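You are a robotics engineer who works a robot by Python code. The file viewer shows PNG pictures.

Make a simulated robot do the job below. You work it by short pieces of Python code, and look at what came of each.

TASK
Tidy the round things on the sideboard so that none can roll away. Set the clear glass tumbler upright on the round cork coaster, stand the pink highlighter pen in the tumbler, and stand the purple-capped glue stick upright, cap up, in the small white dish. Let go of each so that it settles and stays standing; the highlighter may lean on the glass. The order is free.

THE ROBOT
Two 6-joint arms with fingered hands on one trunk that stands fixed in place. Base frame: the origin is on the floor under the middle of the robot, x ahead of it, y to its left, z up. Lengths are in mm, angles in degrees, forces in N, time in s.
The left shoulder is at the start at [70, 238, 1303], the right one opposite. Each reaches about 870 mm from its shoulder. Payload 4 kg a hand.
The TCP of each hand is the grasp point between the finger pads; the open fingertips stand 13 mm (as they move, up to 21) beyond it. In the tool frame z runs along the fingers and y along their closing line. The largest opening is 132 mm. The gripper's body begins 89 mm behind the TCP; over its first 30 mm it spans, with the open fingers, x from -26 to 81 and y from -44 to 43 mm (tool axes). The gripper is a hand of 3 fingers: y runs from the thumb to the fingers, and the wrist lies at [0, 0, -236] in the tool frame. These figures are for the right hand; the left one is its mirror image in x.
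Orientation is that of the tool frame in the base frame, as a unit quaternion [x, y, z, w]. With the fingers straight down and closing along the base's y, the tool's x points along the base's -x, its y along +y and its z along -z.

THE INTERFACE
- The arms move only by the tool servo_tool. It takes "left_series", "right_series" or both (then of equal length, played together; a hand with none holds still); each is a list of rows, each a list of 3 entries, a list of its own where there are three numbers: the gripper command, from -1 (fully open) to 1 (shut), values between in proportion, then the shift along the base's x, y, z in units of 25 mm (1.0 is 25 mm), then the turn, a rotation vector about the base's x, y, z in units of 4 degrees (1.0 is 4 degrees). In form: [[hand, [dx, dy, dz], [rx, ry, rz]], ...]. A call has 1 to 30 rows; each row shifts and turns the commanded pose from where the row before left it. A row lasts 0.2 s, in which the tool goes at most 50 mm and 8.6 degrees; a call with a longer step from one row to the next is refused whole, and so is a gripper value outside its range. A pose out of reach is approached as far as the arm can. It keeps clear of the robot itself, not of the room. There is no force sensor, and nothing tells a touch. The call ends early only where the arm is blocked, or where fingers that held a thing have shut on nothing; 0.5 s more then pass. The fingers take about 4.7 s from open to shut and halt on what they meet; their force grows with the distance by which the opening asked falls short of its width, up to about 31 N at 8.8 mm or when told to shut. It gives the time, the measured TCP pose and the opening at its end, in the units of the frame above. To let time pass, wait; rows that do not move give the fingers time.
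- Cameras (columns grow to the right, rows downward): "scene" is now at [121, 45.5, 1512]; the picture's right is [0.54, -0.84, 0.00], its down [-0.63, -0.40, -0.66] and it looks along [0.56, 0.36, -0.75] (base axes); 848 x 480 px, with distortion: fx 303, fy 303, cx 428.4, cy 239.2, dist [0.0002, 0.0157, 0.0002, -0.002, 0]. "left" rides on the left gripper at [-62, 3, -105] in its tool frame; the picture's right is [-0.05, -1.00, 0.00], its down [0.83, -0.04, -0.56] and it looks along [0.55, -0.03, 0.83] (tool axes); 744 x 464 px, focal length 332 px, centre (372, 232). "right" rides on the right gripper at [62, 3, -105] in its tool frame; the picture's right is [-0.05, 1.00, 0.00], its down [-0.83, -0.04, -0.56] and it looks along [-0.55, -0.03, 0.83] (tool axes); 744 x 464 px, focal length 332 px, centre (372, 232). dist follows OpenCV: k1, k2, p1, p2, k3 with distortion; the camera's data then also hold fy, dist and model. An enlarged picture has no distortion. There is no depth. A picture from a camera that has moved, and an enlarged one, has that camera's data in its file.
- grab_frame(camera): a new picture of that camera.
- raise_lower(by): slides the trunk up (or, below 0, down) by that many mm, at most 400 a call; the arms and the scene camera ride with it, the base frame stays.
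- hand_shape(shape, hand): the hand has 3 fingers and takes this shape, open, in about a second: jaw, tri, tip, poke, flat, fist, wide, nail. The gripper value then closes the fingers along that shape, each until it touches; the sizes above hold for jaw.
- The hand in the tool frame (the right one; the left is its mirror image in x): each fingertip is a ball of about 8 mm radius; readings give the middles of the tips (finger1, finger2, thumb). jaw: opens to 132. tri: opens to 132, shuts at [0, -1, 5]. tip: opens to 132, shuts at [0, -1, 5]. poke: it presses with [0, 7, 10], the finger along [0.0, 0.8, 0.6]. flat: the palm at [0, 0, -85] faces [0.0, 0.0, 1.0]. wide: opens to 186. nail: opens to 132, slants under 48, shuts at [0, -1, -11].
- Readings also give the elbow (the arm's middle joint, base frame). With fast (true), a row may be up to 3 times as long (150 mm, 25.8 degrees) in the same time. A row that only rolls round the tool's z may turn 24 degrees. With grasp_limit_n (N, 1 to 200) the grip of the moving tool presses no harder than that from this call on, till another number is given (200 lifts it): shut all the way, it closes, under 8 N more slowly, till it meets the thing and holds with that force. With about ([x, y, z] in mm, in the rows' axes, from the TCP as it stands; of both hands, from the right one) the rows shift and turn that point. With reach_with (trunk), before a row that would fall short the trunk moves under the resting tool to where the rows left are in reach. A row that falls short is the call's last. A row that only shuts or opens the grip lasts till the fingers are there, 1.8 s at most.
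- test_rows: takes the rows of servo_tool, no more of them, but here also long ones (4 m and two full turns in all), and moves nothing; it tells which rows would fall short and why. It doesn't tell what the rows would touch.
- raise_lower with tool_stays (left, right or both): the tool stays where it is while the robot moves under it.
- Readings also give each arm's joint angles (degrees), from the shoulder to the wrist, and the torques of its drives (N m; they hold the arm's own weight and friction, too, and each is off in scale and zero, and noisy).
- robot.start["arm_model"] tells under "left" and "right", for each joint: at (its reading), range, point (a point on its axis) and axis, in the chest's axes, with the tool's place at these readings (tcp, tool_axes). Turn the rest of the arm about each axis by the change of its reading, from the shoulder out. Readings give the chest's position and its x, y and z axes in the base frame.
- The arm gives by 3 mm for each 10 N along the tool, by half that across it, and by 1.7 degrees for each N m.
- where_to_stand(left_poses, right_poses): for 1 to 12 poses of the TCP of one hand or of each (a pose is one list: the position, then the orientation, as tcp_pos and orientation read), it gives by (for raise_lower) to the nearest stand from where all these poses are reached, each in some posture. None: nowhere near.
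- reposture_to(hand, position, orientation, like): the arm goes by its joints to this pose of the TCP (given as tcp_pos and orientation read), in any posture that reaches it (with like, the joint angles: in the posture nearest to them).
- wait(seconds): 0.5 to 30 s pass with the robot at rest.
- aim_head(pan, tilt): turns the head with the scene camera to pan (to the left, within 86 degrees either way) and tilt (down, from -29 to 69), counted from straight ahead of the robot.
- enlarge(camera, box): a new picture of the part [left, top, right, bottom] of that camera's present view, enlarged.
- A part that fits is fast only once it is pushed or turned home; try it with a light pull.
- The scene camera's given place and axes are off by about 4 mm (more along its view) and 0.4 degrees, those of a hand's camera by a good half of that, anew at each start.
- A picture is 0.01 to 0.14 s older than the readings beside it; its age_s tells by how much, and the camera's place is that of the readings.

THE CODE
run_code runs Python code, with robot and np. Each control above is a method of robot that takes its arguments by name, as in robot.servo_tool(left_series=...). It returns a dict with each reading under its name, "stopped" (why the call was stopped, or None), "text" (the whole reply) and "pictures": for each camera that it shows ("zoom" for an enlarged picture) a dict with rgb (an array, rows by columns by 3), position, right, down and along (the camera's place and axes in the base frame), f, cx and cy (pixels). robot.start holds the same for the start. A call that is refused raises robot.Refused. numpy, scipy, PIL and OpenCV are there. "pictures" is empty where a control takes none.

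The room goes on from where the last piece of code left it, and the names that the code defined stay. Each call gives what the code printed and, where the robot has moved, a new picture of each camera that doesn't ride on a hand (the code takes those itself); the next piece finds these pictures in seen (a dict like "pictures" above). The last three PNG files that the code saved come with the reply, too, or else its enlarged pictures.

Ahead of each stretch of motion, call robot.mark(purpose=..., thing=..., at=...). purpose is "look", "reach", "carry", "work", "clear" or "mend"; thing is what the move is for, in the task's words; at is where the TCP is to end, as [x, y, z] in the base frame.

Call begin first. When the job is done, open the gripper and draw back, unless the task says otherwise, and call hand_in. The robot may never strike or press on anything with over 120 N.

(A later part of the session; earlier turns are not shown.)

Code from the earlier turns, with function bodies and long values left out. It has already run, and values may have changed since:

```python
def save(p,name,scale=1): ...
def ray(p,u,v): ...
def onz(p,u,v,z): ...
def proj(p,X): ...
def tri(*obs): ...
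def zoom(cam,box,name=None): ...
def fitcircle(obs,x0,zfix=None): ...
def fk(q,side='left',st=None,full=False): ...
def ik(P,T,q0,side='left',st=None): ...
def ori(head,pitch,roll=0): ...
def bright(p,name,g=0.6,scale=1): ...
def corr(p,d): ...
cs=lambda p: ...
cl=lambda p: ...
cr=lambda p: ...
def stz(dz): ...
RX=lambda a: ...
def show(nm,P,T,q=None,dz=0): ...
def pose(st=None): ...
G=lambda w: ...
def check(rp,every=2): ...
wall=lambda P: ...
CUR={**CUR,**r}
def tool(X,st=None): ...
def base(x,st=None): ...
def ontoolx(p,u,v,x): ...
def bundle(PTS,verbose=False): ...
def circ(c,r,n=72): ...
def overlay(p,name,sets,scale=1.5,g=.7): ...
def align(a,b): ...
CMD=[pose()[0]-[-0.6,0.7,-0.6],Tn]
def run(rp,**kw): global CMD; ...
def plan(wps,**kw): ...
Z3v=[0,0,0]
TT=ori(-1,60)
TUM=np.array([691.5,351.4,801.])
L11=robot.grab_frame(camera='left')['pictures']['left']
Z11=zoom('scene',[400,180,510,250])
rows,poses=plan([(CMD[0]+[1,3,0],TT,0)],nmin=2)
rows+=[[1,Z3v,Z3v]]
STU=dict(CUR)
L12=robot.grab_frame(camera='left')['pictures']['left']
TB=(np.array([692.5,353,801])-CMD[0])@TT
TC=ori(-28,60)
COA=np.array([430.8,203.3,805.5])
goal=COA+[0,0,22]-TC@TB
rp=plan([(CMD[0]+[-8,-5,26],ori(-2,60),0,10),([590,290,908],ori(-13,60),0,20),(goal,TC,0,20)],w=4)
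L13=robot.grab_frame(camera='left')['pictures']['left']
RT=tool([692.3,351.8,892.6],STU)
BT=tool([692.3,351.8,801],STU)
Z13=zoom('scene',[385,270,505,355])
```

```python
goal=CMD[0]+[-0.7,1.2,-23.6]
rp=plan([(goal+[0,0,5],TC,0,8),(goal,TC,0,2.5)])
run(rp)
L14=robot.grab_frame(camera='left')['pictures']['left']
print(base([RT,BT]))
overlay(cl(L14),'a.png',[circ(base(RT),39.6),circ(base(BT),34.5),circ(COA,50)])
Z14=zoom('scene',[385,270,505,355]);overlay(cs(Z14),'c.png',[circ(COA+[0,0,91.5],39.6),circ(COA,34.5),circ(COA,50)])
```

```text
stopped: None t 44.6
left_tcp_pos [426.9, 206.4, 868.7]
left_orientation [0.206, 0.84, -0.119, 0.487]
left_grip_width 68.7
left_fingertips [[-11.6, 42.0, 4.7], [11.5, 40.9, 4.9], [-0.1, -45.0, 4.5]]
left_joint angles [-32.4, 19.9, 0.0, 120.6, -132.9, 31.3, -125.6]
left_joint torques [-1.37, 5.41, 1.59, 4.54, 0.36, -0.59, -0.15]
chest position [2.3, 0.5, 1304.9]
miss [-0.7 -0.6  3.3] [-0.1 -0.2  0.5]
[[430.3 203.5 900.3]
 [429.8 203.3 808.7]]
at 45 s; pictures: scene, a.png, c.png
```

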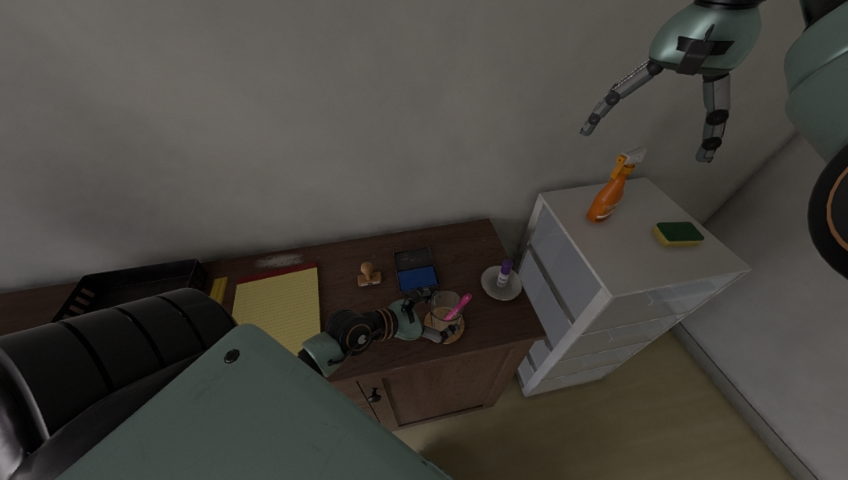

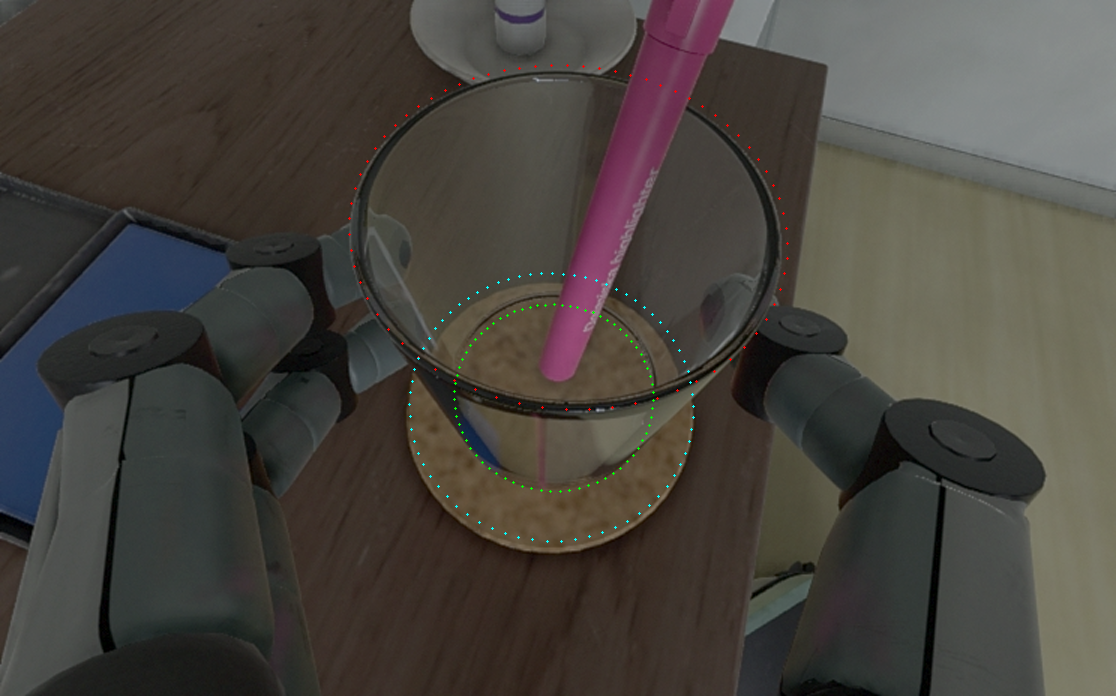

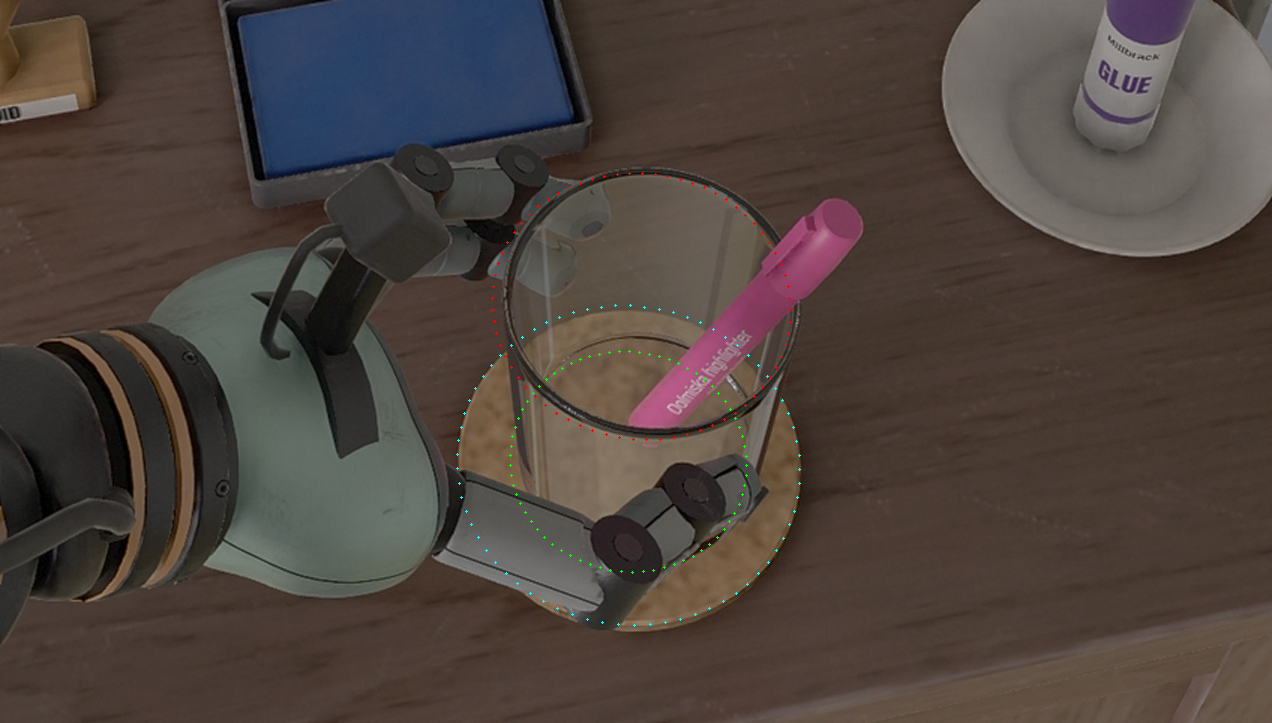

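```python
robot.mark(purpose='clear',thing='clear glass tumbler',at=[365,240,940])
run([[G(102),Z3v,Z3v]])
L15=robot.grab_frame(camera='left')['pictures']['left'];bright(L15,'a.png',.7,1.2)
hd=np.array([np.cos(np.radians(-28)),np.sin(np.radians(-28)),0])
rp=plan([(CMD[0]-40*hd+[0,0,25],ori(-28,62),132,13),(CMD[0]-85*hd+[0,0,70],ori(-28,68),132,18)],w=4);check(rp,1)
```

```text
stopped: None t 46.2
left_tcp_pos [428.2, 207.4, 866.6]
left_orientation [0.206, 0.841, -0.121, 0.486]
left_grip_width 101.7
left_fingertips [[-12.6, 58.7, 5.0], [11.9, 58.3, 6.1], [0.3, -59.8, 4.1]]
left_joint angles [-32.3, 19.9, 0.0, 120.3, -132.6, 31.2, -125.9]
left_joint torques [-0.81, 4.73, 1.44, 4.73, 0.23, -0.56, -0.27]
chest position [2.4, 0.8, 1304.8]
0 [426.3 207.7 866. ] [ -33   20    0  120 -132   31 -126] dq 1 err 0.0
1 [422.2 209.9 868.1] [ -33   22    0  121 -132   30 -125] dq 1 err 0.0
2 [415.1 213.6 872.5] [ -35   24    0  122 -132   29 -124] dq 2 err 0.0
3 [406.4 218.2 878.8] [ -38   27    0  124 -131   26 -122] dq 3 err 0.0
4 [397.4 223.1 886.1] [ -40   30    0  125 -131   22 -119] dq 4 err 0.0
5 [388.  228.  894.2] [ -43   35    0  127 -133   18 -115] dq 4 err 0.0
6 [378.3 233.2 904.1] [ -47   40    0  129 -138   13 -107] dq 8 err 0.0
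7 [368.3 238.5 915.7] [ -51   46    0  130 -160    7  -81] dq 26 err 0.0
8 [359.6 243.1 926.3] [ -52   46    0  130 -164    2  -78] dq 4 err 10.4
9 [354.3 245.9 933.1] [ -58   57    0  132  -79  -10 -158] dq 85 err 0.0
10 [352.6 246.9 935.4] [ -59   58    0  132  -83  -12 -153] dq 5 err 0.0
11 rows; max step 16.234330237515948 1.575404774375089
left hand would fall short: row 9, 10 (row 9: joint 4 at its end (1 is at the shoulder); short by 13.0 mm and 1.0 degrees; another posture of the arm reaches the last pose; with reach_with the robot looks for a place from which the rows are in reach)
left fingertips at the last pose, as now bent (base frame): [[388.0, 295.0, 945.0], [380.0, 297.0, 922.0], [327.0, 192.0, 934.0]]
at 46 s; pictures: scene, a.png
```

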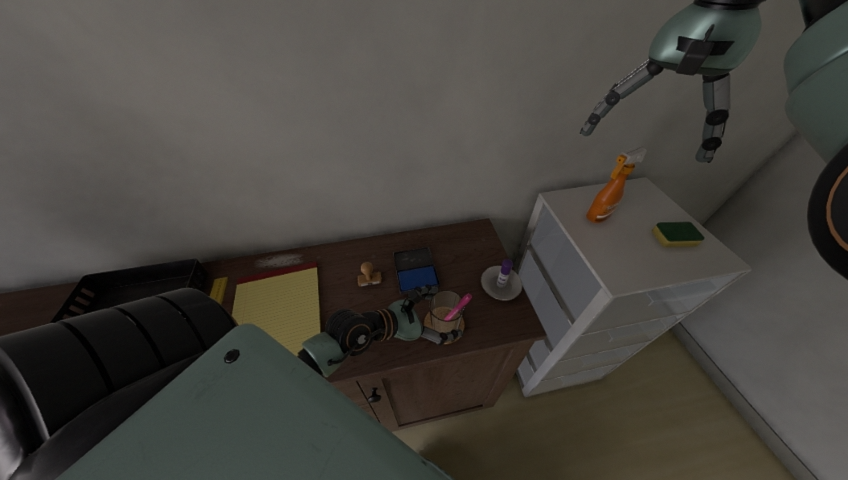

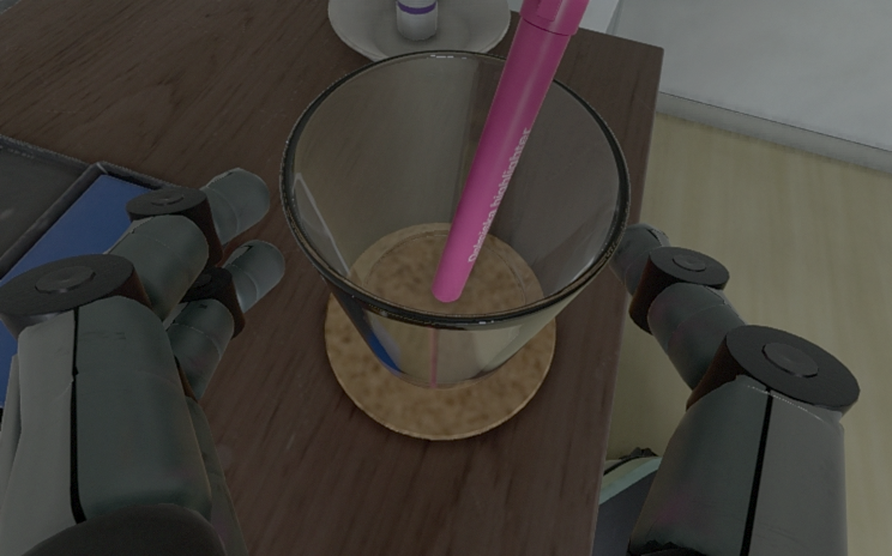

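```python
for end,h,p in (([345,255,890],-32,42),([335,262,885],-35,40),([350,250,910],-32,48),([400,240,975],-32,58)):
    rp=plan([(CMD[0]-36*hd+[0,0,(end[2]-865)*.4],ori(-29,60+(p-60)*.4),132,13),(end,ori(h,p),132,18)],w=4);print(end);check(rp,20)
```

```text
[345, 255, 890]
0 [426.2 207.6 865.9] [ -32   20    0  121 -133   32 -125] dq 1 err 0.0
9 [345. 255. 890.] [ -49   62    0  136 -155   32  -71] dq 4 err 0.0
10 rows; max step 16.087347153315147 2.9398511241687304
every row is in reach
left fingertips at the last pose, as now bent (base frame): [[386.0, 298.0, 894.0], [371.0, 307.0, 877.0], [315.0, 202.0, 887.0]]
[335, 262, 885]
0 [426.  207.7 865.9] [ -32   20    0  121 -133   32 -125] dq 1 err 0.0
9 [335. 262. 885.] [ -52   73    0  136 -160   27  -61] dq 7 err 0.0
10 rows; max step 17.807594186424826 3.300813643632048
every row is in reach
left fingertips at the last pose, as now bent (base frame): [[378.0, 303.0, 889.0], [363.0, 312.0, 873.0], [302.0, 211.0, 882.0]]
[350, 250, 910]
0 [426.3 207.6 866.1] [ -32   20    0  120 -132   32 -126] dq 0 err 0.0
8 [352.4 248.6 908.6] [ -50   64    0  137 -164   25  -62] dq 9 err 4.0
9 [350. 250. 910.] [ -51   65    0  137 -164   26  -62] dq 1 err 6.4
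10 rows; max step 16.205983372247058 2.138399602062332
left hand would fall short: row 9 (row 9: joint 4 at its end (1 is at the shoulder); short by 6.0 mm and 1.0 degrees; another posture of the arm reaches the last pose; with reach_with the robot looks for a place from which the rows are in reach)
left fingertips at the last pose, as now bent (base frame): [[390.0, 294.0, 916.0], [377.0, 301.0, 897.0], [320.0, 197.0, 907.0]]
[400, 240, 975]
0 [425.8 207.5 866.4] [ -33   20    0  120 -132   31 -126] dq 1 err 0.0
9 [398.3 237.3 962.7] [ -43   63    0  137 -164   22  -60] dq 4 err 8.4
10 [399.5 239.3 971.9] [ -42   66    0  138 -164   23  -57] dq 3 err 13.2
11 [400. 240. 975.] [ -42   67    0  138 -164   23  -56] dq 1 err 14.7
12 rows; max step 16.648778405306693 0.8258414258386562
left hand would fall short: row 10, 11 (row 10: joint 4 at its end (1 is at the shoulder); short by 15.0 mm and 1.0 degrees; the last pose is in reach with the trunk moved by 50.0 mm; with reach_with the robot looks for a place from which the rows are in reach)
left fingertips at the last pose, as now bent (base frame): [[439.0, 284.0, 983.0], [429.0, 290.0, 962.0], [371.0, 187.0, 973.0]]
at 46 s; pictures: scene
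```

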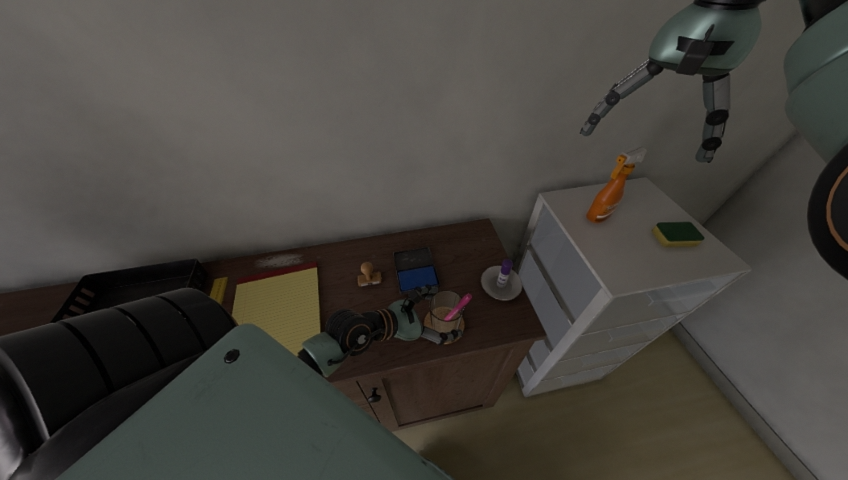

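```python
end=[337,261,885]
rp=plan([(CMD[0]-36*hd+[0,0,8],ori(-29,52),132,13),(end,ori(-35,40),132,18)],w=4)
t=robot.test_rows(left_series=rp[0])['text'];print(t)
if 'short' not in t:
    robot.mark(purpose='clear',thing='clear glass tumbler',at=end)
    run(rp)
L16=robot.grab_frame(camera='left')['pictures']['left'];bright(L16,'a.png',.7,1.2)
Z16=zoom('scene',[330,180,550,360]);bright(Z16,'b.png',.8)
Z17=zoom('scene',[405,250,545,352]);bright(Z17,'c.png',.7,1.3)
```

```text
every row is in reach
left fingertips at the last pose, as now bent (base frame): [[380.0, 302.0, 889.0], [365.0, 311.0, 873.0], [304.0, 210.0, 882.0]]
stopped: None t 48.6
left_tcp_pos [336.8, 260.8, 884.9]
left_orientation [0.282, 0.895, -0.103, 0.329]
left_grip_width 131.1
left_fingertips [[-11.6, 73.6, 5.3], [11.5, 74.0, 6.2], [0.2, -74.6, 3.5]]
left_joint angles [-51.6, 70.6, 0.0, 135.8, -158.1, 28.0, -64.8]
left_joint torques [0.94, 8.86, 1.42, 3.31, -0.12, -0.4, -0.31]
chest position [2.8, 1.4, 1304.8]
miss [-0.2 -0.2 -0.1] [-0.1 -0.3  0. ]
at 49 s; pictures: scene, a.png, b.png, c.png
```

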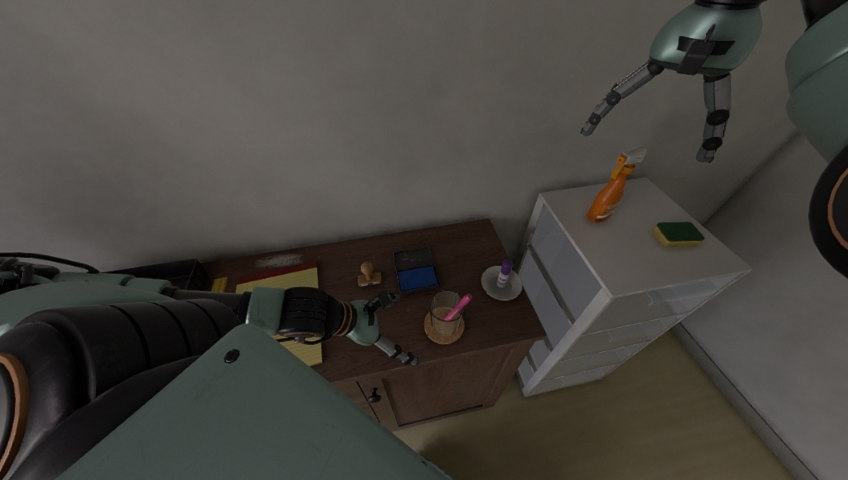

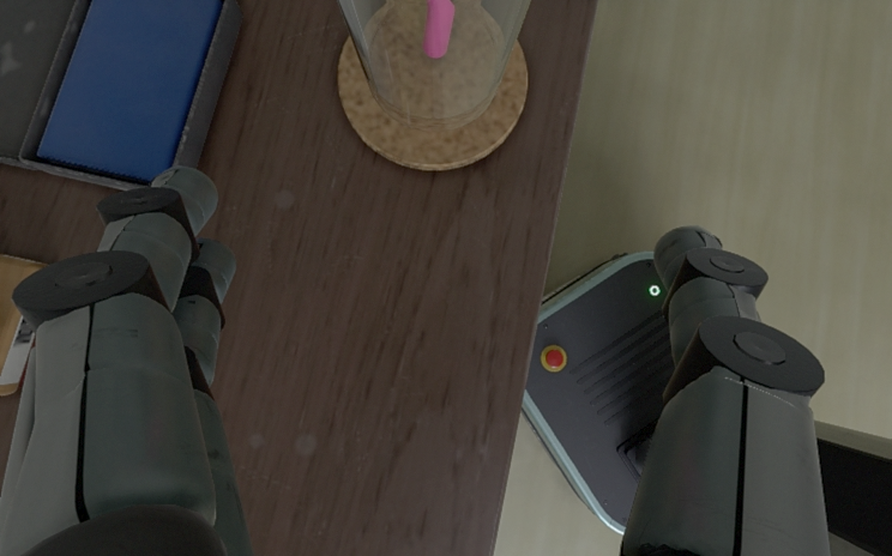

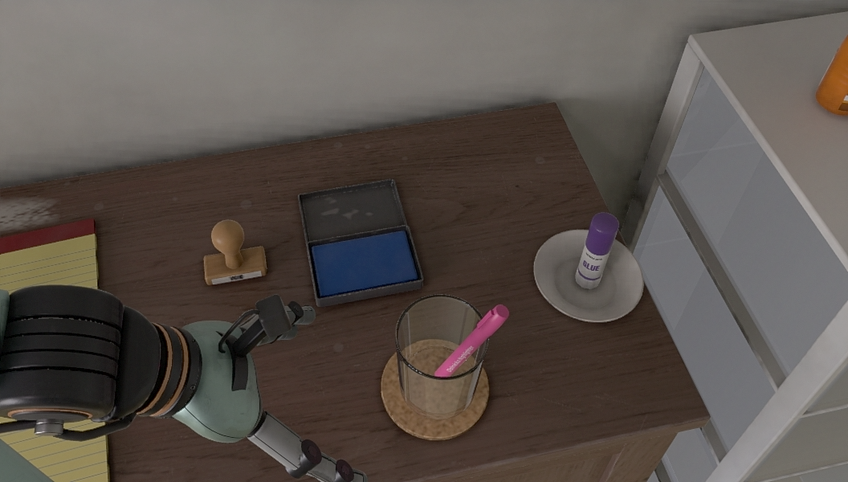

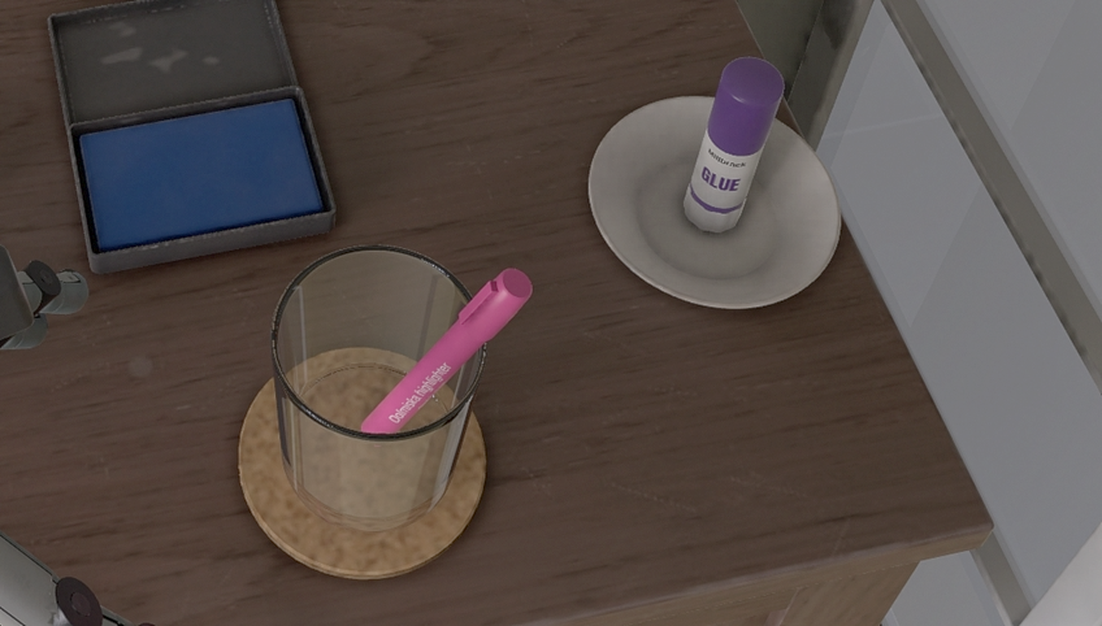

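Request:
hand_in()

```text
Handed in.
```

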